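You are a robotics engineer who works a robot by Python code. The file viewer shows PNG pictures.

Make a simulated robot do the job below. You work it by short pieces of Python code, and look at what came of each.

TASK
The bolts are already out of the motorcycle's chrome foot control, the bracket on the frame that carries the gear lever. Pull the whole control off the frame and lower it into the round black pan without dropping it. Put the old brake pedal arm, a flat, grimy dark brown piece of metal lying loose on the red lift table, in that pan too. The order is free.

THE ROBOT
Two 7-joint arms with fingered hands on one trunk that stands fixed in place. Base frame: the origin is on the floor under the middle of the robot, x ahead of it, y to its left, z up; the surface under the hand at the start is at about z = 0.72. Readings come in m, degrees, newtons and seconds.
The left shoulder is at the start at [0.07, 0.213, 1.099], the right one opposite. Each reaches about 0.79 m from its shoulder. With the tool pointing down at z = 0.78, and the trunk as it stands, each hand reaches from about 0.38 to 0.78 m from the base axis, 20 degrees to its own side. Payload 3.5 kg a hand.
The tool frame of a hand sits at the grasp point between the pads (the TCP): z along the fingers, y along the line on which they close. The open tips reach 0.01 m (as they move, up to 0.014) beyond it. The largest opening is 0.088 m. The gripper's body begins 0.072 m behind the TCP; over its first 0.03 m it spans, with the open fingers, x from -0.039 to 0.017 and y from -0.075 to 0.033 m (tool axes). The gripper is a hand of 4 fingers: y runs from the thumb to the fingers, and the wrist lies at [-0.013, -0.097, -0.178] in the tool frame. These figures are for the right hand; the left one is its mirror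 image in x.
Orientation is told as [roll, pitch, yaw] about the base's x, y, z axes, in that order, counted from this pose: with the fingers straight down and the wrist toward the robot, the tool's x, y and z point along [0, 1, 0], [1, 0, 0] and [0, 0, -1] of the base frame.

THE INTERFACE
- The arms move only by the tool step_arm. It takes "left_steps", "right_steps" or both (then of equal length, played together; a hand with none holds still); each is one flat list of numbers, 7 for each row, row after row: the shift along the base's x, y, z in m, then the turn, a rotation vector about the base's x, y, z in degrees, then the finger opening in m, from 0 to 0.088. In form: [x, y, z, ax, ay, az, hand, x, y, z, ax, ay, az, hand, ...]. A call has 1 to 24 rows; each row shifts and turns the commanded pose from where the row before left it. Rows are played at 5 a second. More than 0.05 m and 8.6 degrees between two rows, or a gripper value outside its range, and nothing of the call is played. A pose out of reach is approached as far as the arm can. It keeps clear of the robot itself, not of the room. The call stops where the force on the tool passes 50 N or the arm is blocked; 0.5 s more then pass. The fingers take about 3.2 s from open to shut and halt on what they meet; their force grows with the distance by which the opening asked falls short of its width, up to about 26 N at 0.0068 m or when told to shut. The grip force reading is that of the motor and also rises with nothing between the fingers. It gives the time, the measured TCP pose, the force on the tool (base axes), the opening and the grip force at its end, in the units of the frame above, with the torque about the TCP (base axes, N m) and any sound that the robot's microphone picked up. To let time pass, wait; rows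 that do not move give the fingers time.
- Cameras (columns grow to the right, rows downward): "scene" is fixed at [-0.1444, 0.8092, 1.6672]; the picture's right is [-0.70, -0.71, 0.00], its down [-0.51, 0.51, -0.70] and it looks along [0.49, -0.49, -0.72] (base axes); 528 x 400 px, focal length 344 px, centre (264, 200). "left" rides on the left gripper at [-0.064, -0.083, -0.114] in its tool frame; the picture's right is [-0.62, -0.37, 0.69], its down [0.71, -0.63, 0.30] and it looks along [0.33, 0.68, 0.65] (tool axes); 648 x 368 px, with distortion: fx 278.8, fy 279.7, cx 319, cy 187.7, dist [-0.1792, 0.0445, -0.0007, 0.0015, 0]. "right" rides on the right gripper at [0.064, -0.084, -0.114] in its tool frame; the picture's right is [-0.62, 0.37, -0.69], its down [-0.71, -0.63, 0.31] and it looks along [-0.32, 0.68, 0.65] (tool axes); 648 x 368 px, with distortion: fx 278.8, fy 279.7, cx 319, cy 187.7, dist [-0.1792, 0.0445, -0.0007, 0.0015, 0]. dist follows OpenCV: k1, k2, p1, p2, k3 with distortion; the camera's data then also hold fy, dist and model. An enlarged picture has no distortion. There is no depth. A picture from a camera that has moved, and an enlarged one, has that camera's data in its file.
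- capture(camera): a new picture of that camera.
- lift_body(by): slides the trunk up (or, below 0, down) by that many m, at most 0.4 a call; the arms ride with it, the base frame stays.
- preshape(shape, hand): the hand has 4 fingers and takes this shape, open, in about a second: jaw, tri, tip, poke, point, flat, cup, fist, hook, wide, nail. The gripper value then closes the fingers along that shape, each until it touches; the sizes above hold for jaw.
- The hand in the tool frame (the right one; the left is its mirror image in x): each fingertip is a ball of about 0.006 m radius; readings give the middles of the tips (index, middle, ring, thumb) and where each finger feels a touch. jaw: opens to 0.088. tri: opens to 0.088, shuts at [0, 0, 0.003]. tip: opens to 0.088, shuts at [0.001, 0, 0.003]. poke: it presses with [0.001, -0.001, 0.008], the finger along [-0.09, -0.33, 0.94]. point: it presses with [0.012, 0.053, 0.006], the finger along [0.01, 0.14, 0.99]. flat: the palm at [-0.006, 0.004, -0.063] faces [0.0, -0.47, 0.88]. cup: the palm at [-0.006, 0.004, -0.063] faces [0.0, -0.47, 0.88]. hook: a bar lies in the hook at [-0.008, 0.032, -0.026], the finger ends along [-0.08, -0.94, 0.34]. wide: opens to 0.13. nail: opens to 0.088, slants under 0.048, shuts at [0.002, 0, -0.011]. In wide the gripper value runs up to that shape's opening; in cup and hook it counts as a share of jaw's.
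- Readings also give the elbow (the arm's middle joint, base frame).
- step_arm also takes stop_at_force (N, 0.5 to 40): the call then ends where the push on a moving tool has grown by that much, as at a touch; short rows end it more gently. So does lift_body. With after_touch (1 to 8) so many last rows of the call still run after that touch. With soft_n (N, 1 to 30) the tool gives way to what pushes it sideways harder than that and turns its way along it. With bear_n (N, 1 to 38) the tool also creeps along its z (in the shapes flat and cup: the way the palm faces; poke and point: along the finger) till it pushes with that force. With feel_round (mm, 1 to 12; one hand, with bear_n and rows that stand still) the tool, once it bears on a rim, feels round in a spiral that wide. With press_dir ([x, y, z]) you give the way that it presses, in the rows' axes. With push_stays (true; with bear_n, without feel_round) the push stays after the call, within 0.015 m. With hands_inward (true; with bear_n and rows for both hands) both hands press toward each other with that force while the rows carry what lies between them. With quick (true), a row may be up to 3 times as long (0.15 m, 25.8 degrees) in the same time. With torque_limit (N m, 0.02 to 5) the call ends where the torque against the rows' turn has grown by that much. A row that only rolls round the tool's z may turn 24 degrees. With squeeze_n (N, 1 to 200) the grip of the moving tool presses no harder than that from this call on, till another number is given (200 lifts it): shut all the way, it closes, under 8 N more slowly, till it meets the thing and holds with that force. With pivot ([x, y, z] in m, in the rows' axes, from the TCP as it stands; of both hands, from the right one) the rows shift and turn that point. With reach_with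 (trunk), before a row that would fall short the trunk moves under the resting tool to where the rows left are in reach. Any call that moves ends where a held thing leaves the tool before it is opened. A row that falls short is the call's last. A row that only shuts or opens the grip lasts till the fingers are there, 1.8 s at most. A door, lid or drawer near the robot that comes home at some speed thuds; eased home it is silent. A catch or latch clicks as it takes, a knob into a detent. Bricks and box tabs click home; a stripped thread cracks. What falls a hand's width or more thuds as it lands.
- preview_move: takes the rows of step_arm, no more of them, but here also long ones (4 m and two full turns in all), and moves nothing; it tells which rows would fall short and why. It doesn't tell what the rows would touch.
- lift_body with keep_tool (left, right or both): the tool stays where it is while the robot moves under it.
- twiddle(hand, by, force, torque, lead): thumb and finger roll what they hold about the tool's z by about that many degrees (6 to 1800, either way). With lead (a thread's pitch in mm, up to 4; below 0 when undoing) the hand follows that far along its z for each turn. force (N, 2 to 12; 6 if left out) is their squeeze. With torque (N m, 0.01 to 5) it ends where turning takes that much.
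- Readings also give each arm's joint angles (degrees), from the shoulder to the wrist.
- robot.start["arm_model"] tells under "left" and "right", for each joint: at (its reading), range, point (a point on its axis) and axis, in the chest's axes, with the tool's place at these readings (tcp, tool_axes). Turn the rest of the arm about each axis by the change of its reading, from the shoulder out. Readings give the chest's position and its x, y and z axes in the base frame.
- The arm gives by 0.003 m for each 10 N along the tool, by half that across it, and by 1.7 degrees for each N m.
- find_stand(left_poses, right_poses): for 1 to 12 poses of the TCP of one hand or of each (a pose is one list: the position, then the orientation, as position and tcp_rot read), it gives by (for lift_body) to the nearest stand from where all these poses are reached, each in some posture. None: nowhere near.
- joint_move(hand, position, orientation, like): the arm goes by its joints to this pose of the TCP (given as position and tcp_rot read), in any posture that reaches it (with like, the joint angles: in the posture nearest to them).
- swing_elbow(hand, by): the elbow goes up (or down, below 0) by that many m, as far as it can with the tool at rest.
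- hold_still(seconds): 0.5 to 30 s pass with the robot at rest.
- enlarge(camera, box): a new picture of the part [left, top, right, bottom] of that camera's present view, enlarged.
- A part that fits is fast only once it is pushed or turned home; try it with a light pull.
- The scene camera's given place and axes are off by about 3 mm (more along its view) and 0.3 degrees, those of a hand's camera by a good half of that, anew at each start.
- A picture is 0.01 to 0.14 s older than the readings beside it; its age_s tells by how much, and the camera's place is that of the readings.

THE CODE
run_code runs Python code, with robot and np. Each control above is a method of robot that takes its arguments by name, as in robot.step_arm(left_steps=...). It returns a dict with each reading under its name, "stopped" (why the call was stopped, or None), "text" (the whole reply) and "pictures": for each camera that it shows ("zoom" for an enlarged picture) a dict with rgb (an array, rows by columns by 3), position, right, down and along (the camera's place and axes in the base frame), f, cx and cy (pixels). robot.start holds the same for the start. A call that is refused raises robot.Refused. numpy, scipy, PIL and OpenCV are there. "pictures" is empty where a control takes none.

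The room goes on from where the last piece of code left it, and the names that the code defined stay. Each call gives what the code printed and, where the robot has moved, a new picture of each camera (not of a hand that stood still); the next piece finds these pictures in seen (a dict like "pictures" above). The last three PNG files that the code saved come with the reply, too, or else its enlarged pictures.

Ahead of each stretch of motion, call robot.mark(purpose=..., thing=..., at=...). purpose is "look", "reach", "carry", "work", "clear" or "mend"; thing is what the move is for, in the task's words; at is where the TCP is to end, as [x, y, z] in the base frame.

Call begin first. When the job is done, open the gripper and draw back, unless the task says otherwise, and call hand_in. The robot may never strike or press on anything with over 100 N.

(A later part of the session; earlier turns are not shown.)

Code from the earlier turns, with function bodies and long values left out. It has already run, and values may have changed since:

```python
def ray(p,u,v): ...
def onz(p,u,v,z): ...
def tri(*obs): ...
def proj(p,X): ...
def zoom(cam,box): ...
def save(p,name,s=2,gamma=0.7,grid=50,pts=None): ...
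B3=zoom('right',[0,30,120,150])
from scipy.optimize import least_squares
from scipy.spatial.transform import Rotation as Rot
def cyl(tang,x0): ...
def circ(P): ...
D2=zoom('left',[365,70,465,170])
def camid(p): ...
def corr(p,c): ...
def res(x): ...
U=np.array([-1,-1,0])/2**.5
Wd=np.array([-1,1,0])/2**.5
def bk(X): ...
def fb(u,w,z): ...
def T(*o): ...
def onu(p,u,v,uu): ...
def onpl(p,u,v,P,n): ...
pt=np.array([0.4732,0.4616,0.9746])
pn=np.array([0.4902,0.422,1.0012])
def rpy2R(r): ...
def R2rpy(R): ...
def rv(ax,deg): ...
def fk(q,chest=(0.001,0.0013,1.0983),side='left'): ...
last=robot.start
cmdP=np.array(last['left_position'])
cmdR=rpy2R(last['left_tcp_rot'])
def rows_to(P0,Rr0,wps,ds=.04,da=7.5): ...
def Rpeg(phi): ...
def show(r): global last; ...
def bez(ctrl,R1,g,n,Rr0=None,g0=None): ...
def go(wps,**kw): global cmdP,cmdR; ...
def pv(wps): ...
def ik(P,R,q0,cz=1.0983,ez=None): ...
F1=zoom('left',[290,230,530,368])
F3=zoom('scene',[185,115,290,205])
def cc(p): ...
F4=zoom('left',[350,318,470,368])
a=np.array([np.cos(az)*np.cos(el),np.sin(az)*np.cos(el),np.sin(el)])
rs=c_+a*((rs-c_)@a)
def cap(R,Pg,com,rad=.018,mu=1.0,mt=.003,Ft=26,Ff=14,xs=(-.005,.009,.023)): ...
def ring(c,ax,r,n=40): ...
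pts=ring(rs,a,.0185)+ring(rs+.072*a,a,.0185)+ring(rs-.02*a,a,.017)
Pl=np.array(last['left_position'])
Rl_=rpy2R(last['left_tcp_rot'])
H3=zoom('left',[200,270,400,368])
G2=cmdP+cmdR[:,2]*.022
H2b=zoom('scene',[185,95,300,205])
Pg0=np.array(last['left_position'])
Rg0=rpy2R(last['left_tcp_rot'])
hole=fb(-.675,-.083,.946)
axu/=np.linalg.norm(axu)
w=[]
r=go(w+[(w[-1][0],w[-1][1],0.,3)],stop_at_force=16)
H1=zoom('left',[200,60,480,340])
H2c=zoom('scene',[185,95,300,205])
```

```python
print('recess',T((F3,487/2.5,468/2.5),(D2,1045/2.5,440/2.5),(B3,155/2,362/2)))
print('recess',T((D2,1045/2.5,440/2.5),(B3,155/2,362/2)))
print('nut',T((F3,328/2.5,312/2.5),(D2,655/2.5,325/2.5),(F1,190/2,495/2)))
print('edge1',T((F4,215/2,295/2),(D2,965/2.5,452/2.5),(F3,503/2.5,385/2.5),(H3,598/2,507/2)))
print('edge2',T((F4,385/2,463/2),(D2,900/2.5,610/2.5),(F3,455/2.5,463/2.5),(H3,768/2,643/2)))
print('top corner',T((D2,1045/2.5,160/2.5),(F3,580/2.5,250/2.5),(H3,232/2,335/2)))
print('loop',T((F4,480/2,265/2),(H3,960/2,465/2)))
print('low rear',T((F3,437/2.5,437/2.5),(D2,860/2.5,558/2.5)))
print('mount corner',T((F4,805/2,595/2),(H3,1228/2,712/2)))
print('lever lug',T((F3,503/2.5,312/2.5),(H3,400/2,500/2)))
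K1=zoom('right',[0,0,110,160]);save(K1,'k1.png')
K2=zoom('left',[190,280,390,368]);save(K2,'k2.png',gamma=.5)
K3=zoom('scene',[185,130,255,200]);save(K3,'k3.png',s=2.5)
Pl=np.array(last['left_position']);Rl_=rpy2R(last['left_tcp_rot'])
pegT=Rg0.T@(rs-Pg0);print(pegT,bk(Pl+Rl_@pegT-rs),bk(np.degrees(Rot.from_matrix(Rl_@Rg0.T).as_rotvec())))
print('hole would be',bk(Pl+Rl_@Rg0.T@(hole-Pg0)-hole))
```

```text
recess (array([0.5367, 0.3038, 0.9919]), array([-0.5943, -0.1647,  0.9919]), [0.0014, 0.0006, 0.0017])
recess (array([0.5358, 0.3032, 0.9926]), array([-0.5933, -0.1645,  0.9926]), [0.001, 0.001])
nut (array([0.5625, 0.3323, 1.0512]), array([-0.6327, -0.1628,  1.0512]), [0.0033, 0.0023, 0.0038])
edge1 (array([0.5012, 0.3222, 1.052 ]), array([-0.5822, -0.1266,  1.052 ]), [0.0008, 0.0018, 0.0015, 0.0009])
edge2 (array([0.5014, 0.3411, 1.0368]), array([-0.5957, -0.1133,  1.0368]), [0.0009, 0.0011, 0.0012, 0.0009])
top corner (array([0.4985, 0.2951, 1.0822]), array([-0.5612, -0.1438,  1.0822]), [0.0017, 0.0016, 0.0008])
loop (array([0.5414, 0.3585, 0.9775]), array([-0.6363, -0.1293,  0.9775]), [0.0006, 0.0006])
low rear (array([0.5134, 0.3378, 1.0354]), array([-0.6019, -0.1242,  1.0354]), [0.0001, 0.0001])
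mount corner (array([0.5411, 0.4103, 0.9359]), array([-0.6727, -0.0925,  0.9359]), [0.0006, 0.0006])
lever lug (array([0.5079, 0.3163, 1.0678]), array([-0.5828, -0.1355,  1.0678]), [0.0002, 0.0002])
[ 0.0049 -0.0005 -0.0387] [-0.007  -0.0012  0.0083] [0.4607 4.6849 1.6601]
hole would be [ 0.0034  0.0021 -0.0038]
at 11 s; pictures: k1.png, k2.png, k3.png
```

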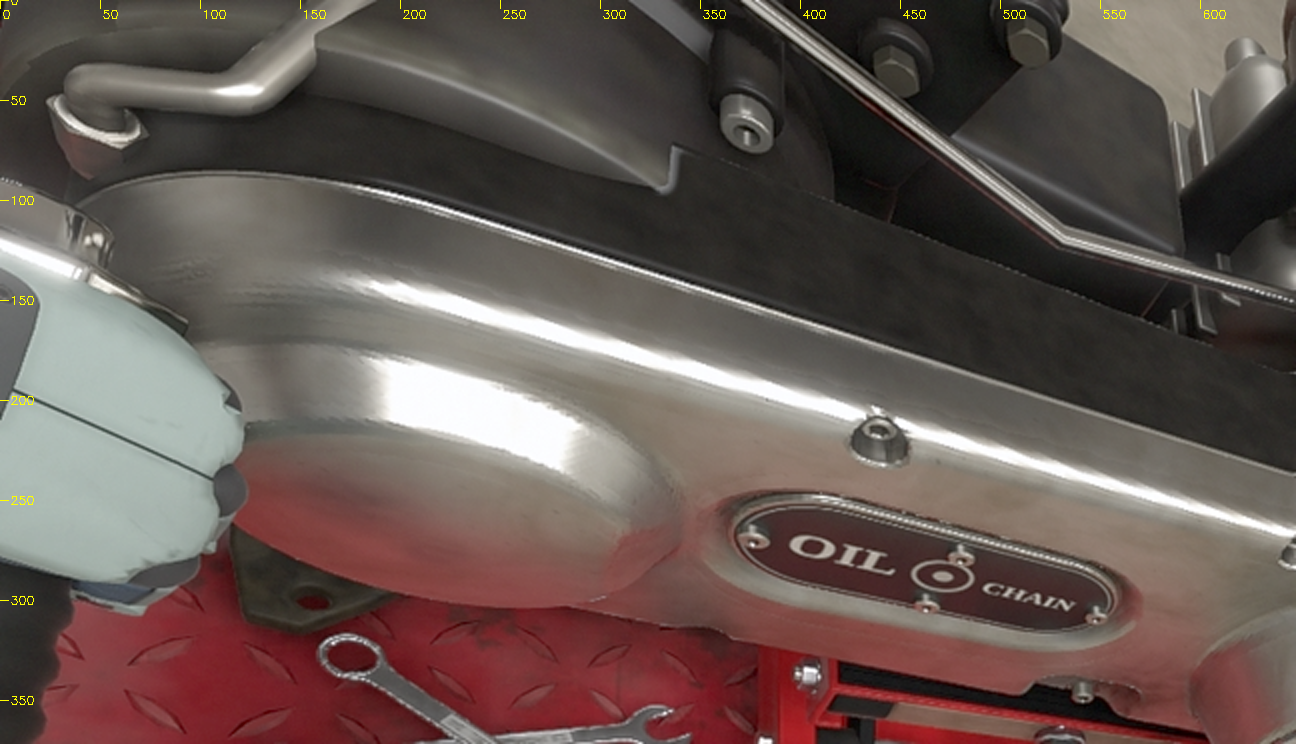

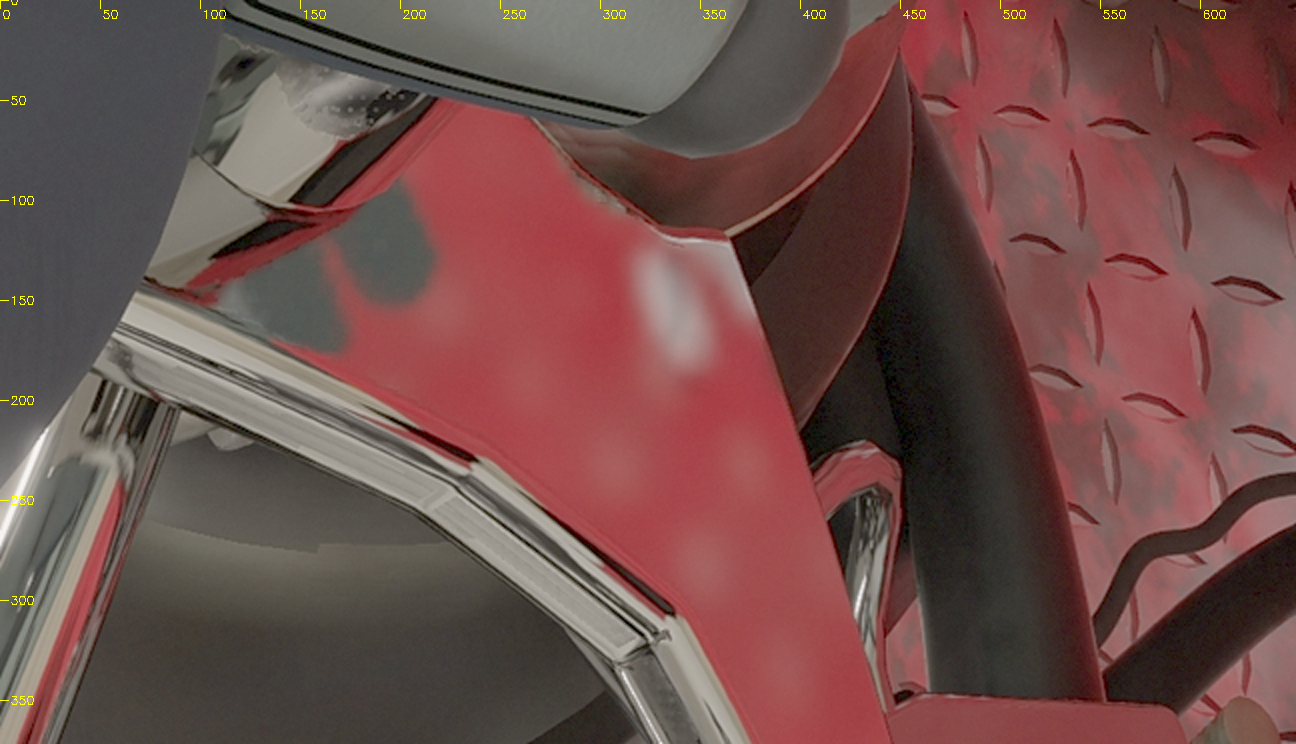

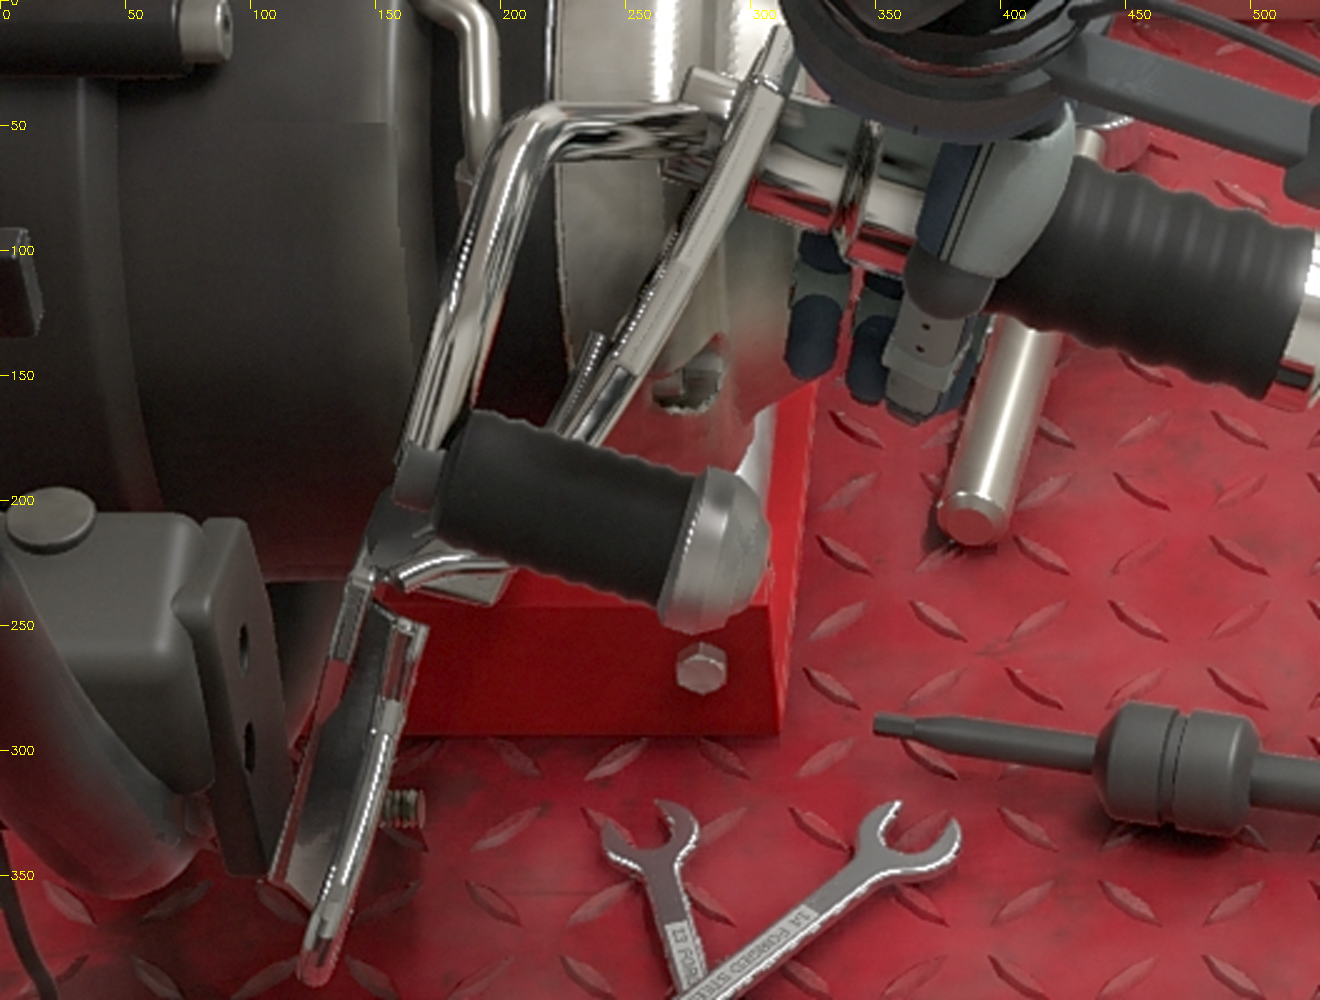

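```python
M={'edge1':[0.5012,0.3222,1.052],'edge2':[0.5014,0.3411,1.0368],'top':[0.4985,0.2951,1.0822],'loop':[0.5414,0.3585,0.9775],'lowrear':[0.5134,0.3378,1.0354],'mcorner':[0.5411,0.4103,0.9359],
'tip':pt,'notch':pn,'bend':[0.4933,0.358,1.1107],'sbase':[0.4769,0.4106,1.0696],'scap':[0.4327,0.3712,1.0485],'lugtip':[0.5263,0.2675,1.0635],'rs':rs,'pend':rs+.087*a,'hole':hole,'mfront':fb(-.6776,-.06,.9468)}
M={k:np.array(v,float) for k,v in M.items()}
MT={k:Rg0.T@(v-Pg0) for k,v in M.items()}
aT=Rg0.T@a
def fitpose(ob,tg,x0=np.zeros(6)):
    Pl=np.array(last['left_position']);Rl=rpy2R(last['left_tcp_rot'])
    def tf(x,v): return Pl+Rl@(pegT+x[:3]+Rot.from_rotvec(x[3:]).apply(v-pegT))
    def f(x):
        r=[]
        for n,p,u,v in ob:
            o,d=ray(cc(p),u,v);e=tf(x,MT[n])-o;r+=list((e-d*(e@d))*1000)
        c=tf(x,pegT);ax=tf(x,pegT+aT)-c
        for p,u,v in tg:
            o,d=ray(cc(p),u,v);n=np.cross(d,ax);n/=np.linalg.norm(n);r.append((abs((o-c)@n)-.0185)*2000)
        return np.r_[r,x[:3]*200]
    s=least_squares(f,x0);print('shift',s.x[:3],'rot',np.degrees(s.x[3:]),'rms',np.sqrt(np.mean(s.fun**2)))
    return s.x,{k:tf(s.x,v) for k,v in MT.items()}
ob=[('edge1',K2,445/2,492/2),('edge2',K2,640/2,645/2),('mcorner',K2,1178/2,712/2),('loop',K2,880/2,452/2),
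('tip',K3,315/2.5,972/2.5),('notch',K3,388/2.5,730/2.5),('sbase',K3,420/2.5,478/2.5),('top',K3,768/2.5,87/2.5),('edge2',K3,622/2.5,365/2.5),('lowrear',K3,598/2.5,335/2.5)]
xx,Wn=fitpose(ob,[(H1,655/2,45/2),(H1,838/2,195/2),(H1,468/2,275/2),(H1,640/2,405/2)])
for k in Wn: print(k,bk(Wn[k]),bk(Wn[k]-M[k]))
```

```text
shift [ 0.0004  0.0012 -0.0014] rot [-1.8108  1.8528 -2.1613] rms 0.7085094439267684
edge1 [-0.5881 -0.1261  1.0575] [-0.0059  0.0005  0.0055]
edge2 [-0.6002 -0.113   1.041 ] [-0.0045  0.0003  0.0042]
top [-0.5694 -0.1427  1.0895] [-0.0083  0.0011  0.0073]
loop [-0.6387 -0.1302  0.9806] [-0.0024 -0.0009  0.0031]
lowrear [-0.6068 -0.1236  1.0398] [-0.005   0.0006  0.0044]
mcorner [-0.6712 -0.0939  0.9354] [ 0.0016 -0.0014 -0.0005]
tip [-0.657  -0.0083  0.9703] [ 0.004  -0.0001 -0.0043]
notch [-0.6444 -0.0476  0.9996] [ 0.0006  0.0006 -0.0016]
bend [-0.6091 -0.0912  1.1135] [-0.0071  0.0045  0.0028]
sbase [-0.6301 -0.0435  1.0687] [-0.0026  0.0034 -0.0009]
scap [-0.57   -0.0441  1.0504] [-0.0016 -0.0006  0.0019]
lugtip [-0.5707 -0.1827  1.0729] [-0.0094  0.0003  0.0094]
rs [-0.5357 -0.1553  1.0503] [-0.0068 -0.0026  0.0095]
pend [-0.4527 -0.1461  1.026 ] [-0.005  -0.0081  0.0129]
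hole [-0.6734 -0.0838  0.9449] [ 0.0016 -0.0008 -0.0011]
mfront [-0.6749 -0.0607  0.9443] [ 0.0027 -0.0007 -0.0025]
at 11 s; pictures: none, as the robot has not moved
```

```python
def ft(r=None):
    r=r or last
    F=np.array(r.get('left_mean force',r['left_contact_force']));Tq=np.array(r['left_wrist_torque'])
    rr=rpy2R(r['left_tcp_rot'])@pegT;Tp=Tq-np.cross(rr,F)
    print('F bk',bk(F),'T about peg bk',bk(Tp))
P1=cmdP+fb(.008,.002,.002)
r=go([(P1,cmdR,0.,3),(P1,cmdR,0.,3)],stop_at_force=16);ft()
K2b=zoom('left',[190,280,390,368]);save(K2b,'k2.png',gamma=.5)
K3b=zoom('scene',[185,130,255,200]);save(K3b,'k3.png',s=2.5)
H1b=zoom('left',[200,60,480,340]);save(H1b,'h1.png')
```

```text
t 12.5 stopped None
  left_position [0.4856, 0.2775, 1.0108]
  left_tcp_rot [13.9, 10.4, -49.7]
  left_contact_force [4.0, 11.0, -17.1]
  left_mean force [2.95, 10.94, -16.58]
  left_wrist_torque [-0.29, -0.09, 0.03]
  left_width 0.005
  left_grasp_force 26.0
  left_shape jaw
  left_fingertips [[-0.0044, 0.0022, 0.0011], [0.0093, -0.0031, -0.0013], [0.0234, -0.0004, 0.0004], [-0.0002, -0.0039, -0.001]]
  left_touch [[-0.0069, 0.0177, -0.0417], None, None, [-0.0013, -0.0169, -0.0319]]
  left_joint angles [153.4, -10.9, -38.1, 110.7, -51.9, -20.2, -50.3]
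  left_elbow [0.2213, 0.1732, 1.3508]
  chest [0.0055, 0.0041, 1.0986] bk [-0.5396 -0.1471  1.0108]
  cmd [0.4864 0.2745 1.0181] [ 14.4979  10.9334 -49.8603]
["left joints allow a turn about the tool's z of: [70.0, -10.0]"]
F bk [ -9.8217   5.6498 -16.58  ] T about peg bk [ 0.1549 -0.1495 -0.0017]
at 13 s; pictures: scene, k2.png, k3.png, h1.png
```

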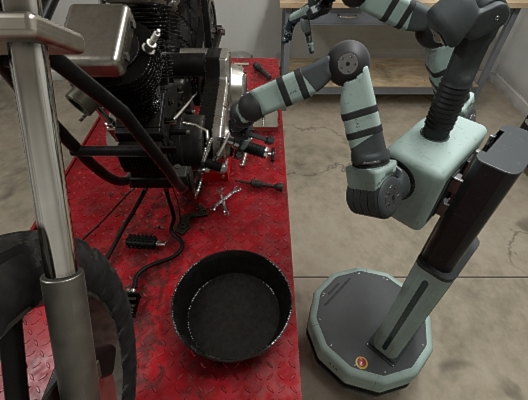

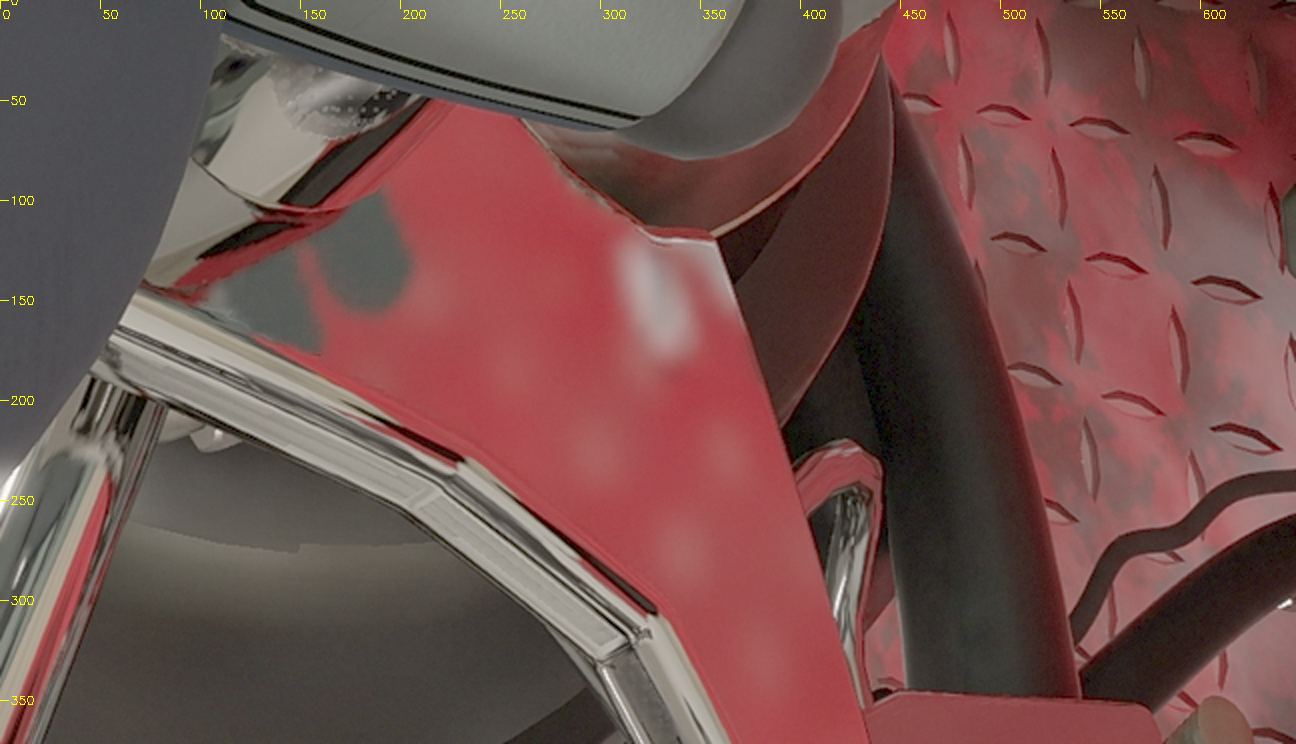

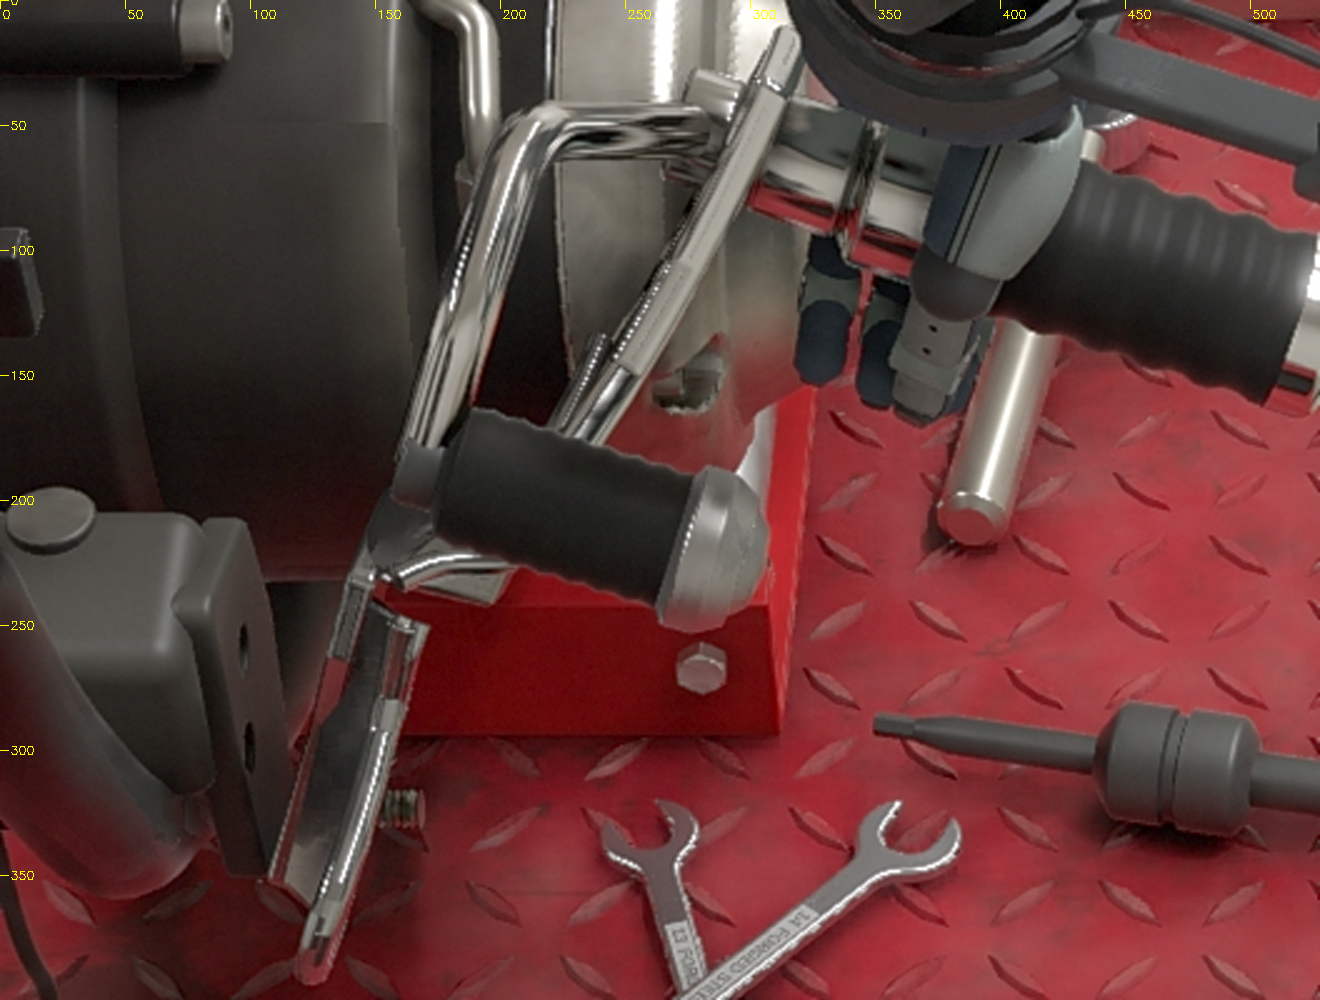

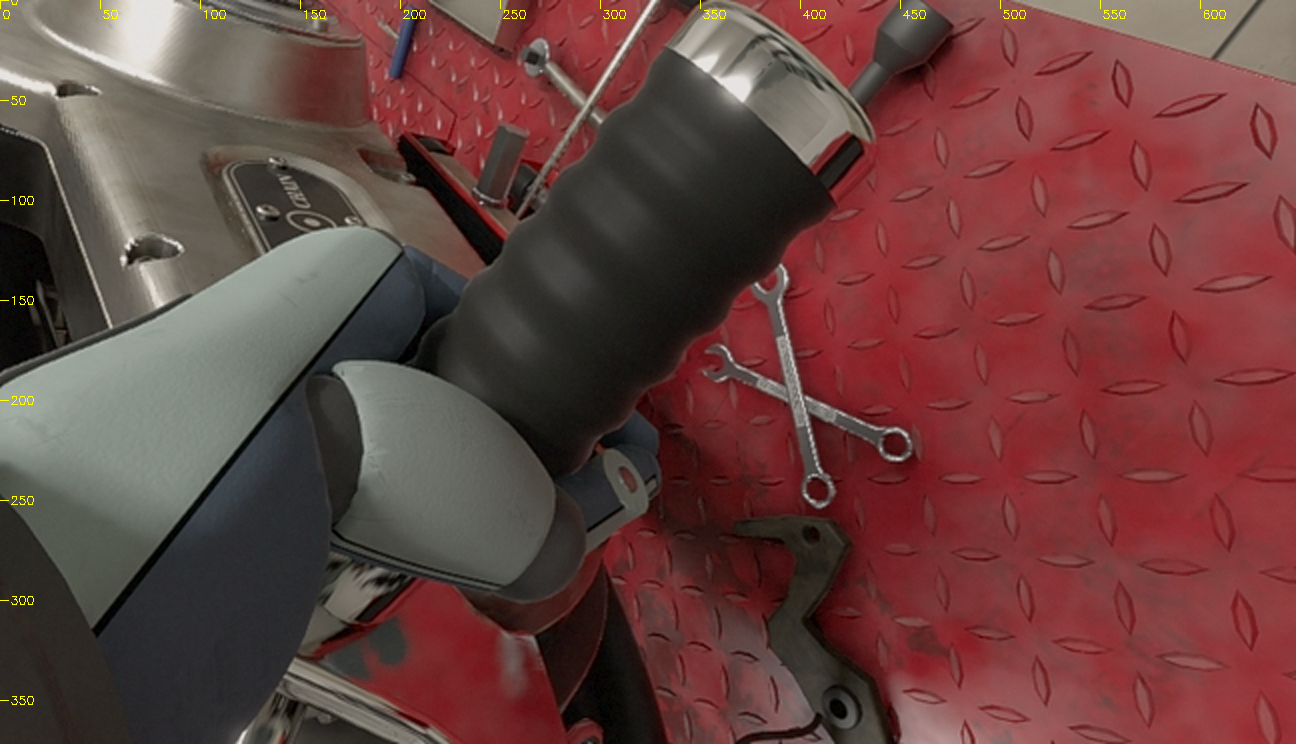

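```python
gT=np.array([-.003,0,-.037])
def about(P,R,rvec_deg,shift,ptT=None,n=3,g=0.):
    ptT=gT if ptT is None else ptT
    c=P+R@ptT;out=[]
    for i in range(1,n+1):
        Q=Rot.from_rotvec(np.radians(np.array(rvec_deg))*i/n).as_matrix()
        out.append((c+np.array(shift)*i/n-Q@R@ptT,Q@R,g,1))
    return out
def still(w,n=3): return w+[(w[-1][0],w[-1][1],w[-1][2],n)]
def look():
    global K2b,K3b,H1b
    K2b=zoom('left',[190,280,390,368]);save(K2b,'k2.png',gamma=.5)
    K3b=zoom('scene',[185,130,255,200]);save(K3b,'k3.png',s=2.5)
    H1b=zoom('left',[200,60,480,340]);save(H1b,'h1.png')
w=about(cmdP,cmdR,fb(-5.5,-3.5,0),fb(0,.0017,-.0008))
r=go(still(w),stop_at_force=14);ft();look()
```

```text
t 13.9 stopped None
  left_position [0.4834, 0.2812, 1.0111]
  left_tcp_rot [17.1, 16.0, -48.9]
  left_contact_force [3.4, 7.8, -16.3]
  left_mean force [3.21, 8.9, -16.42]
  left_wrist_torque [-0.31, -0.13, 0.09]
  left_width 0.0049
  left_grasp_force 26.4
  left_shape jaw
  left_fingertips [[-0.0037, 0.0031, 0.0009], [0.0093, -0.0031, -0.0013], [0.0234, -0.0004, 0.0004], [-0.0002, -0.0039, -0.001]]
  left_touch [[-0.0071, 0.0176, -0.0412], None, None, [-0.0013, -0.0159, -0.0301]]
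  left_joint angles [153.2, -15.7, -38.4, 111.1, -49.2, -21.1, -50.2]
  left_elbow [0.2183, 0.1515, 1.3457]
  chest [0.0061, 0.0046, 1.0981] bk [-0.5407 -0.143   1.0111]
  cmd [0.4843 0.2794 1.0188] [ 17.647   16.6916 -49.1073]
["left joints allow a turn about the tool's z of: [70.0, 0.0]"]
F bk [ -8.5631   4.0234 -16.42  ] T about peg bk [ 0.3209 -0.0688  0.0369]
at 14 s; pictures: scene, left, k2.png, k3.png, h1.png
```

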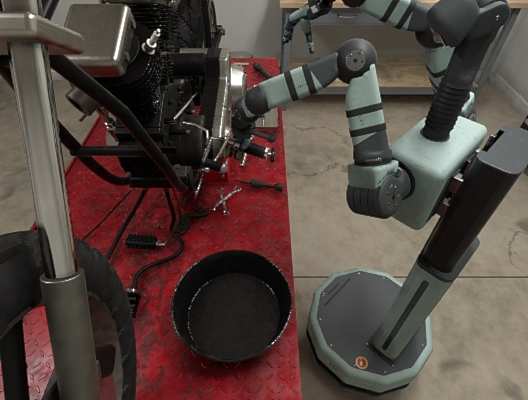

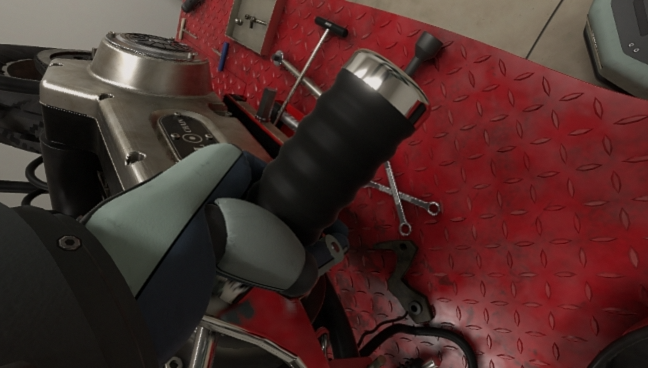

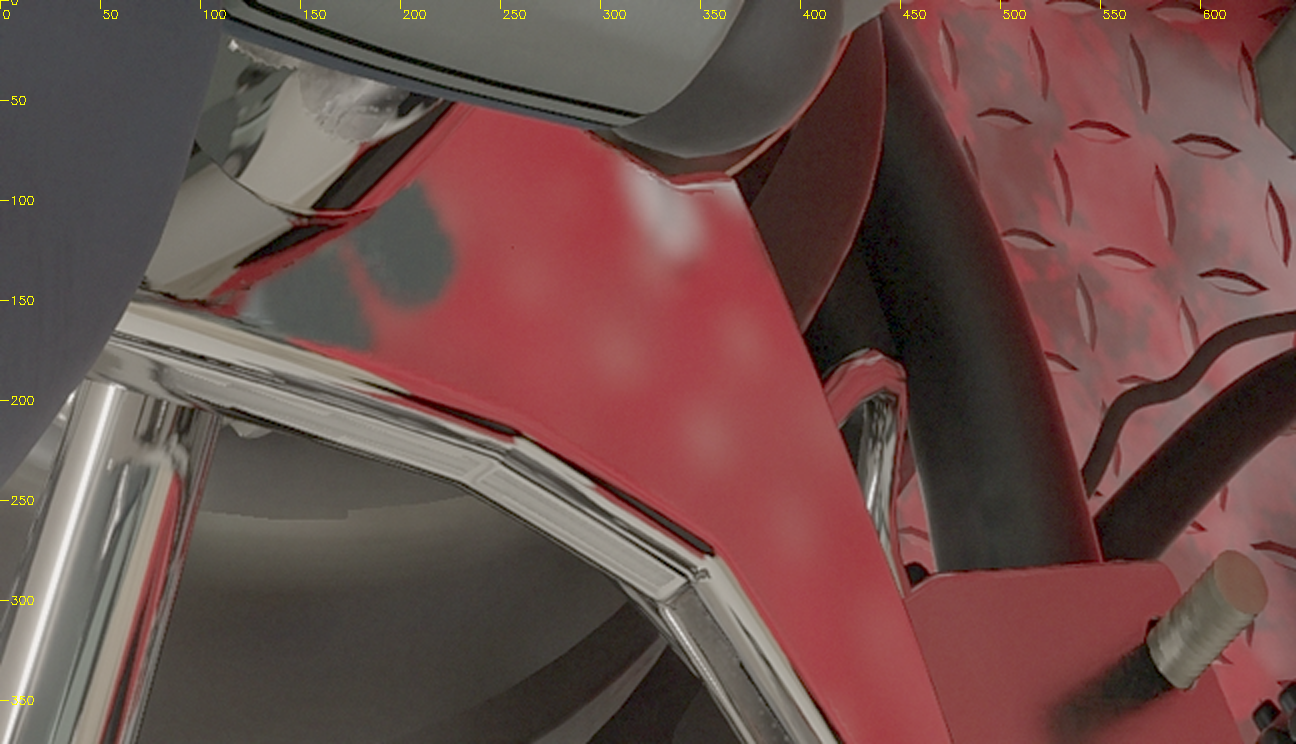

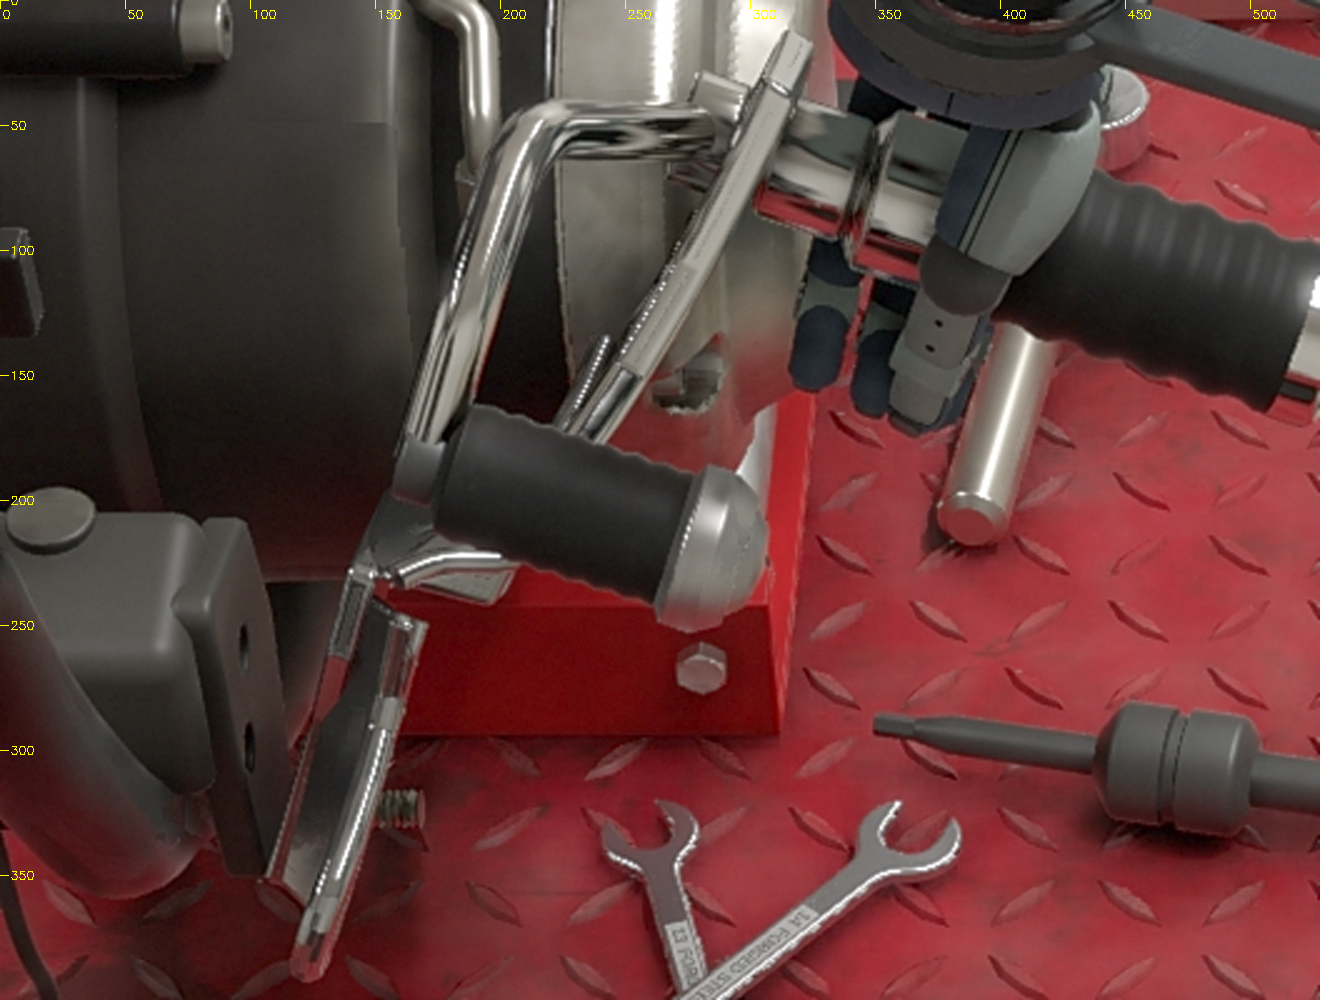

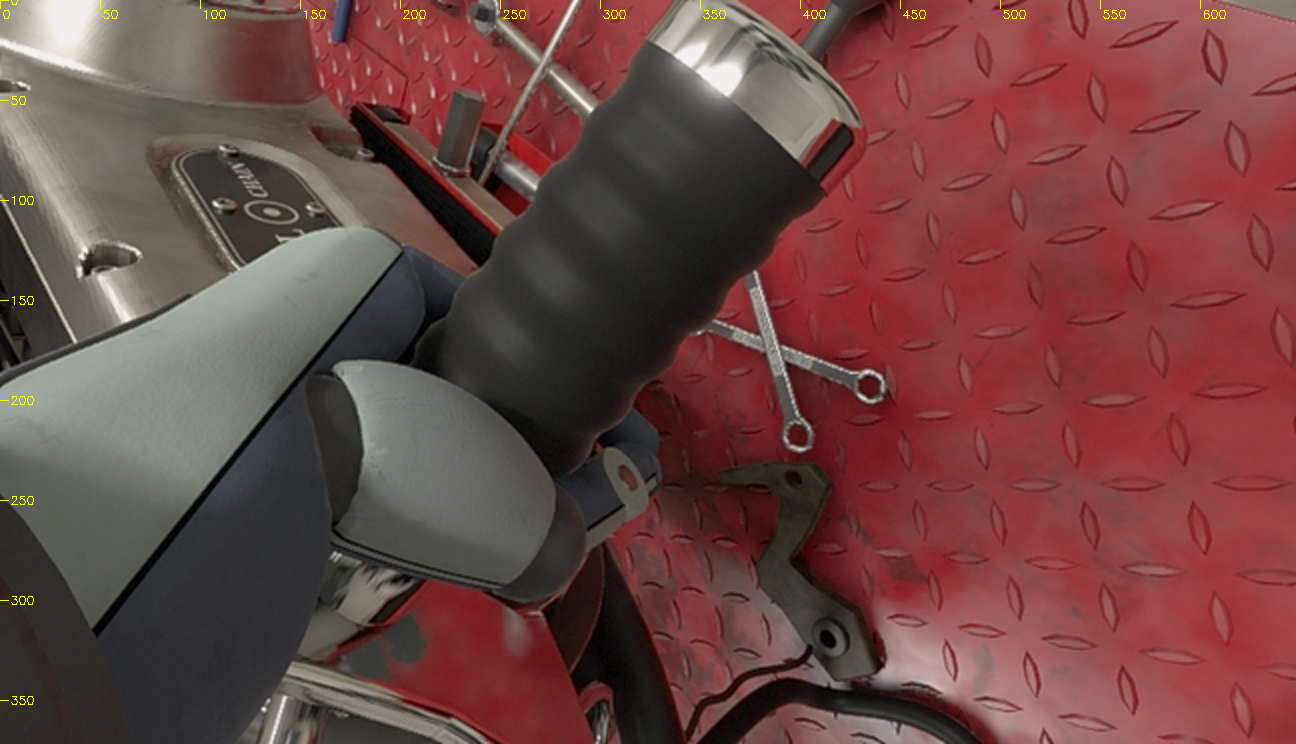

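```python
w=about(cmdP,cmdR,fb(-1.5,-4,0),fb(.003,0,-.0035))
r=go(still(w),stop_at_force=14);ft();look()
```

```text
t 15.3 stopped None
  left_position [0.4827, 0.2824, 1.0099]
  left_tcp_rot [21.1, 17.9, -47.7]
  left_contact_force [3.3, 10.0, -14.5]
  left_mean force [4.22, 9.69, -13.98]
  left_wrist_torque [-0.31, -0.08, 0.11]
  left_width 0.005
  left_grasp_force 25.4
  left_shape jaw
  left_fingertips [[-0.0037, 0.0031, 0.0009], [0.0093, -0.0031, -0.0013], [0.0234, -0.0004, 0.0004], [-0.0002, -0.0039, -0.001]]
  left_touch [[-0.007, 0.0172, -0.04], None, None, [-0.0021, -0.0162, -0.0303]]
  left_joint angles [155.7, -17.1, -34.7, 114.0, -42.5, -19.3, -52.9]
  left_elbow [0.2122, 0.1423, 1.3497]
  chest [0.0059, 0.0047, 1.0985] bk [-0.541  -0.1416  1.0099]
  cmd [0.4832 0.2795 1.0167] [ 21.7389  18.4331 -47.872 ]
["left joints allow a turn about the tool's z of: [150.0, 0.0]"]
F bk [ -9.8359   3.8679 -13.98  ] T about peg bk [ 0.2862 -0.0549  0.0425]
at 15 s; pictures: scene, left, k2.png, k3.png, h1.png
```

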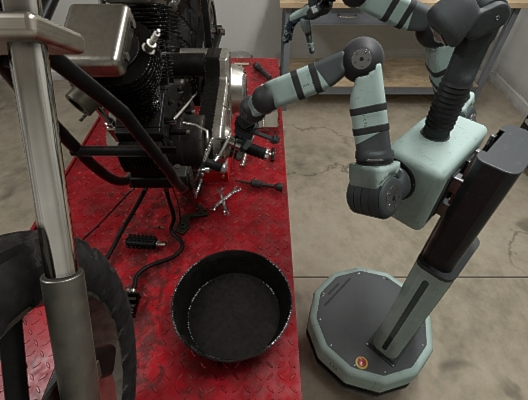

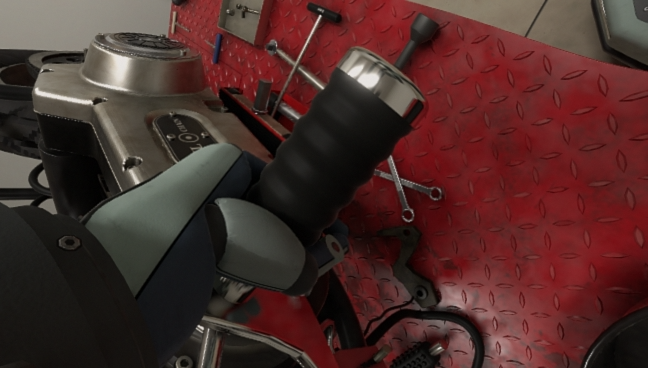

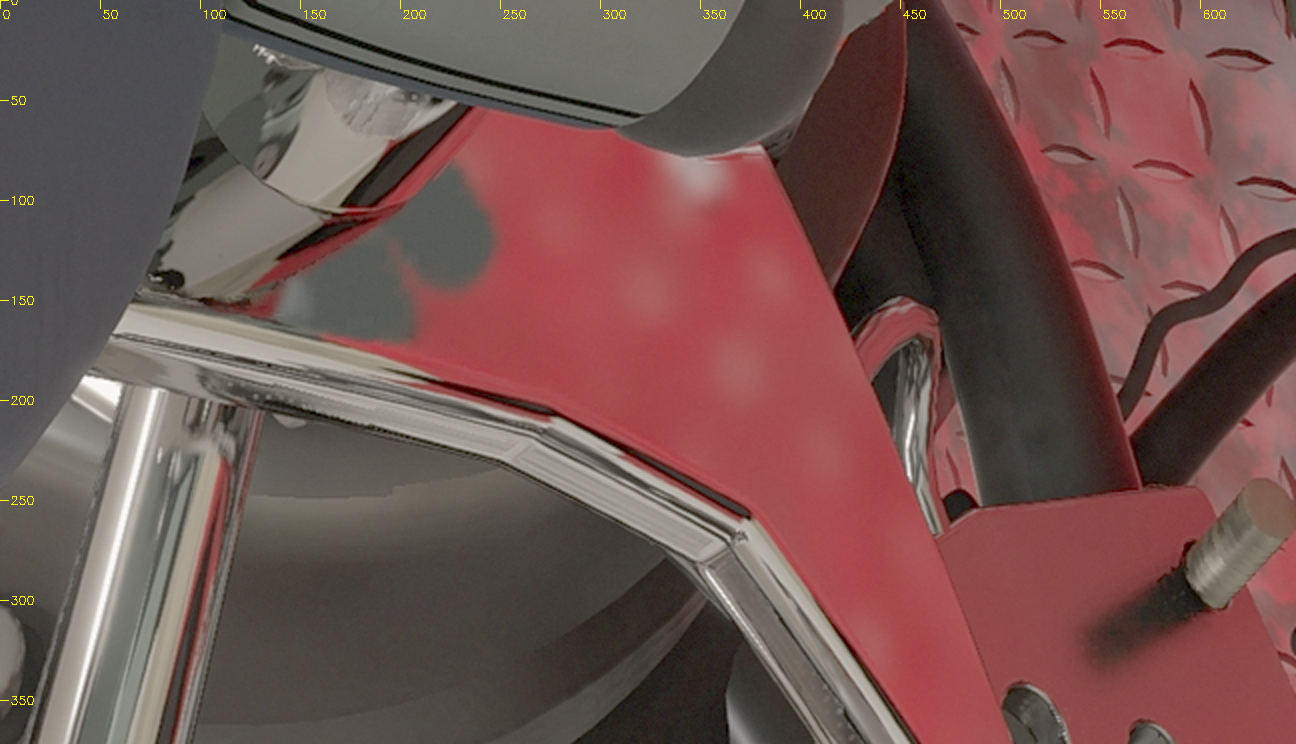

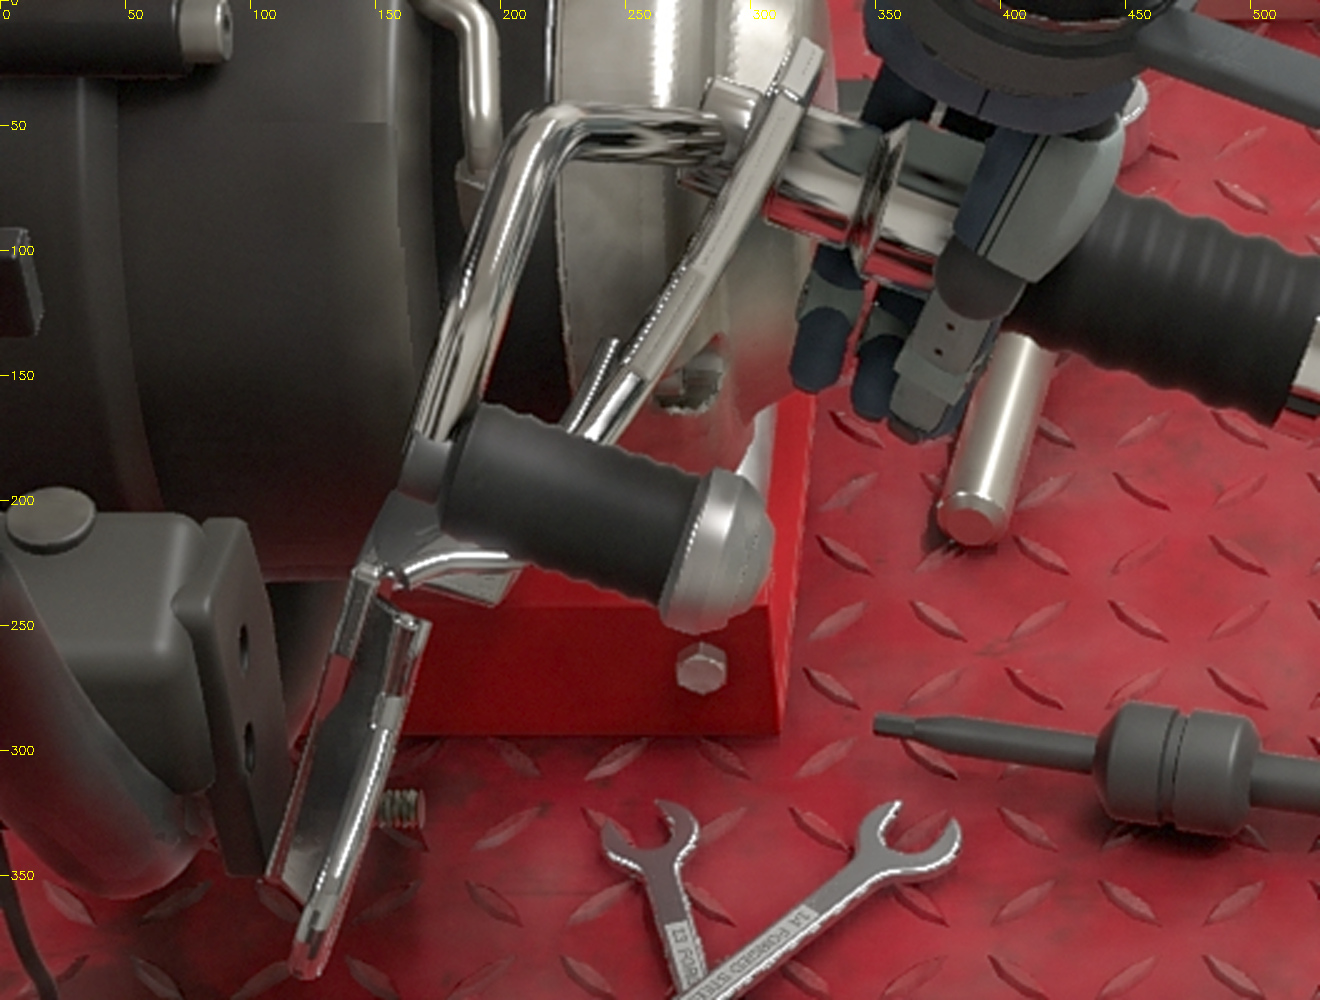

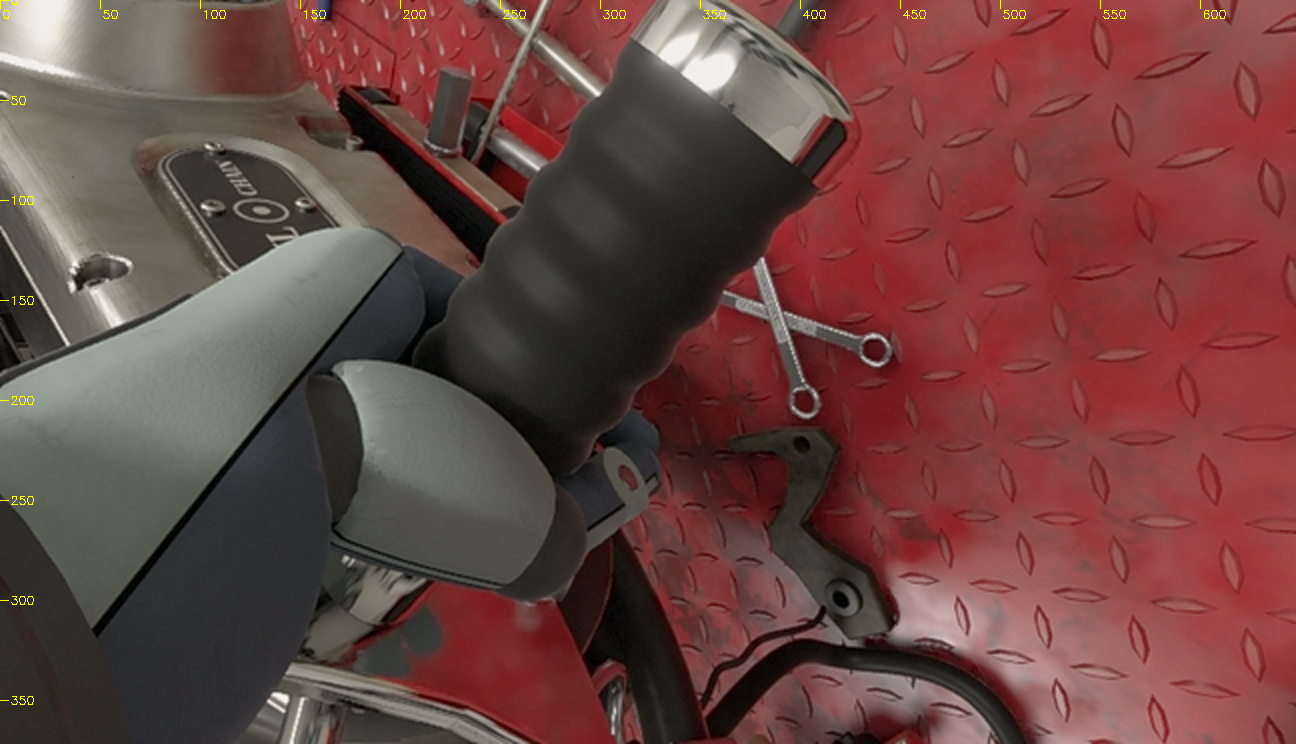

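```python
print('dome',bk(onpl(F3,602/2.5,300/2.5,fb(0,-.23,0),Wd)))
print('pin',T((D2,795/2.5,695/2.5),(K2b,958/2,500/2)))
om=cmdR@np.array([0,.5,-.85])*9
print(bk(om))
w=about(cmdP,cmdR,om,fb(0,0,.002),n=4)
pv(w)
r=go(still(w),stop_at_force=14);ft();look()
```

```text
dome [-0.5672 -0.23    1.0018]
pin (array([0.5194, 0.3599, 1.0055]), array([-0.6218, -0.1128,  1.0055]), [0.0071, 0.0071])
[ 3.1563 -6.3658  5.3185]
every row is in reach
left fingertips at the last pose, as now bent (base frame): [[0.483, 0.275, 1.017], [0.487, 0.285, 1.026], [0.499, 0.292, 1.031], [0.48, 0.281, 1.022]]
t 16.9 stopped None
  left_position [0.484, 0.2843, 1.013]
  left_tcp_rot [27.7, 15.2, -40.9]
  left_contact_force [3.9, 9.9, -15.2]
  left_mean force [4.55, 9.88, -14.68]
  left_wrist_torque [-0.11, 0.09, -0.23]
  left_width 0.005
  left_grasp_force 26.3
  left_shape jaw
  left_fingertips [[-0.0037, 0.0031, 0.0009], [0.0093, -0.0031, -0.0013], [0.0216, -0.0027, -0.001], [-0.0002, -0.0039, -0.001]]
  left_touch [[-0.0075, 0.0165, -0.0381], None, [0.0216, 0.0174, -0.0404], [-0.0003, -0.0152, -0.0294]]
  left_joint angles [160.8, -17.2, -28.2, 120.0, -31.4, -11.6, -52.4]
  left_elbow [0.1898, 0.1393, 1.3608]
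  chest [0.0061, 0.0046, 1.0986] bk [-0.5433 -0.1412  1.013 ]
  cmd [0.485  0.2813 1.0202] [ 28.3425  15.1915 -40.634 ]
["left joints allow a turn about the tool's z of: [150.0, 0.0]"]
F bk [-10.2036   3.7689 -14.68  ] T about peg bk [ 0.029  -0.0291 -0.2841]
at 17 s; pictures: scene, left, k2.png, k3.png, h1.png
```

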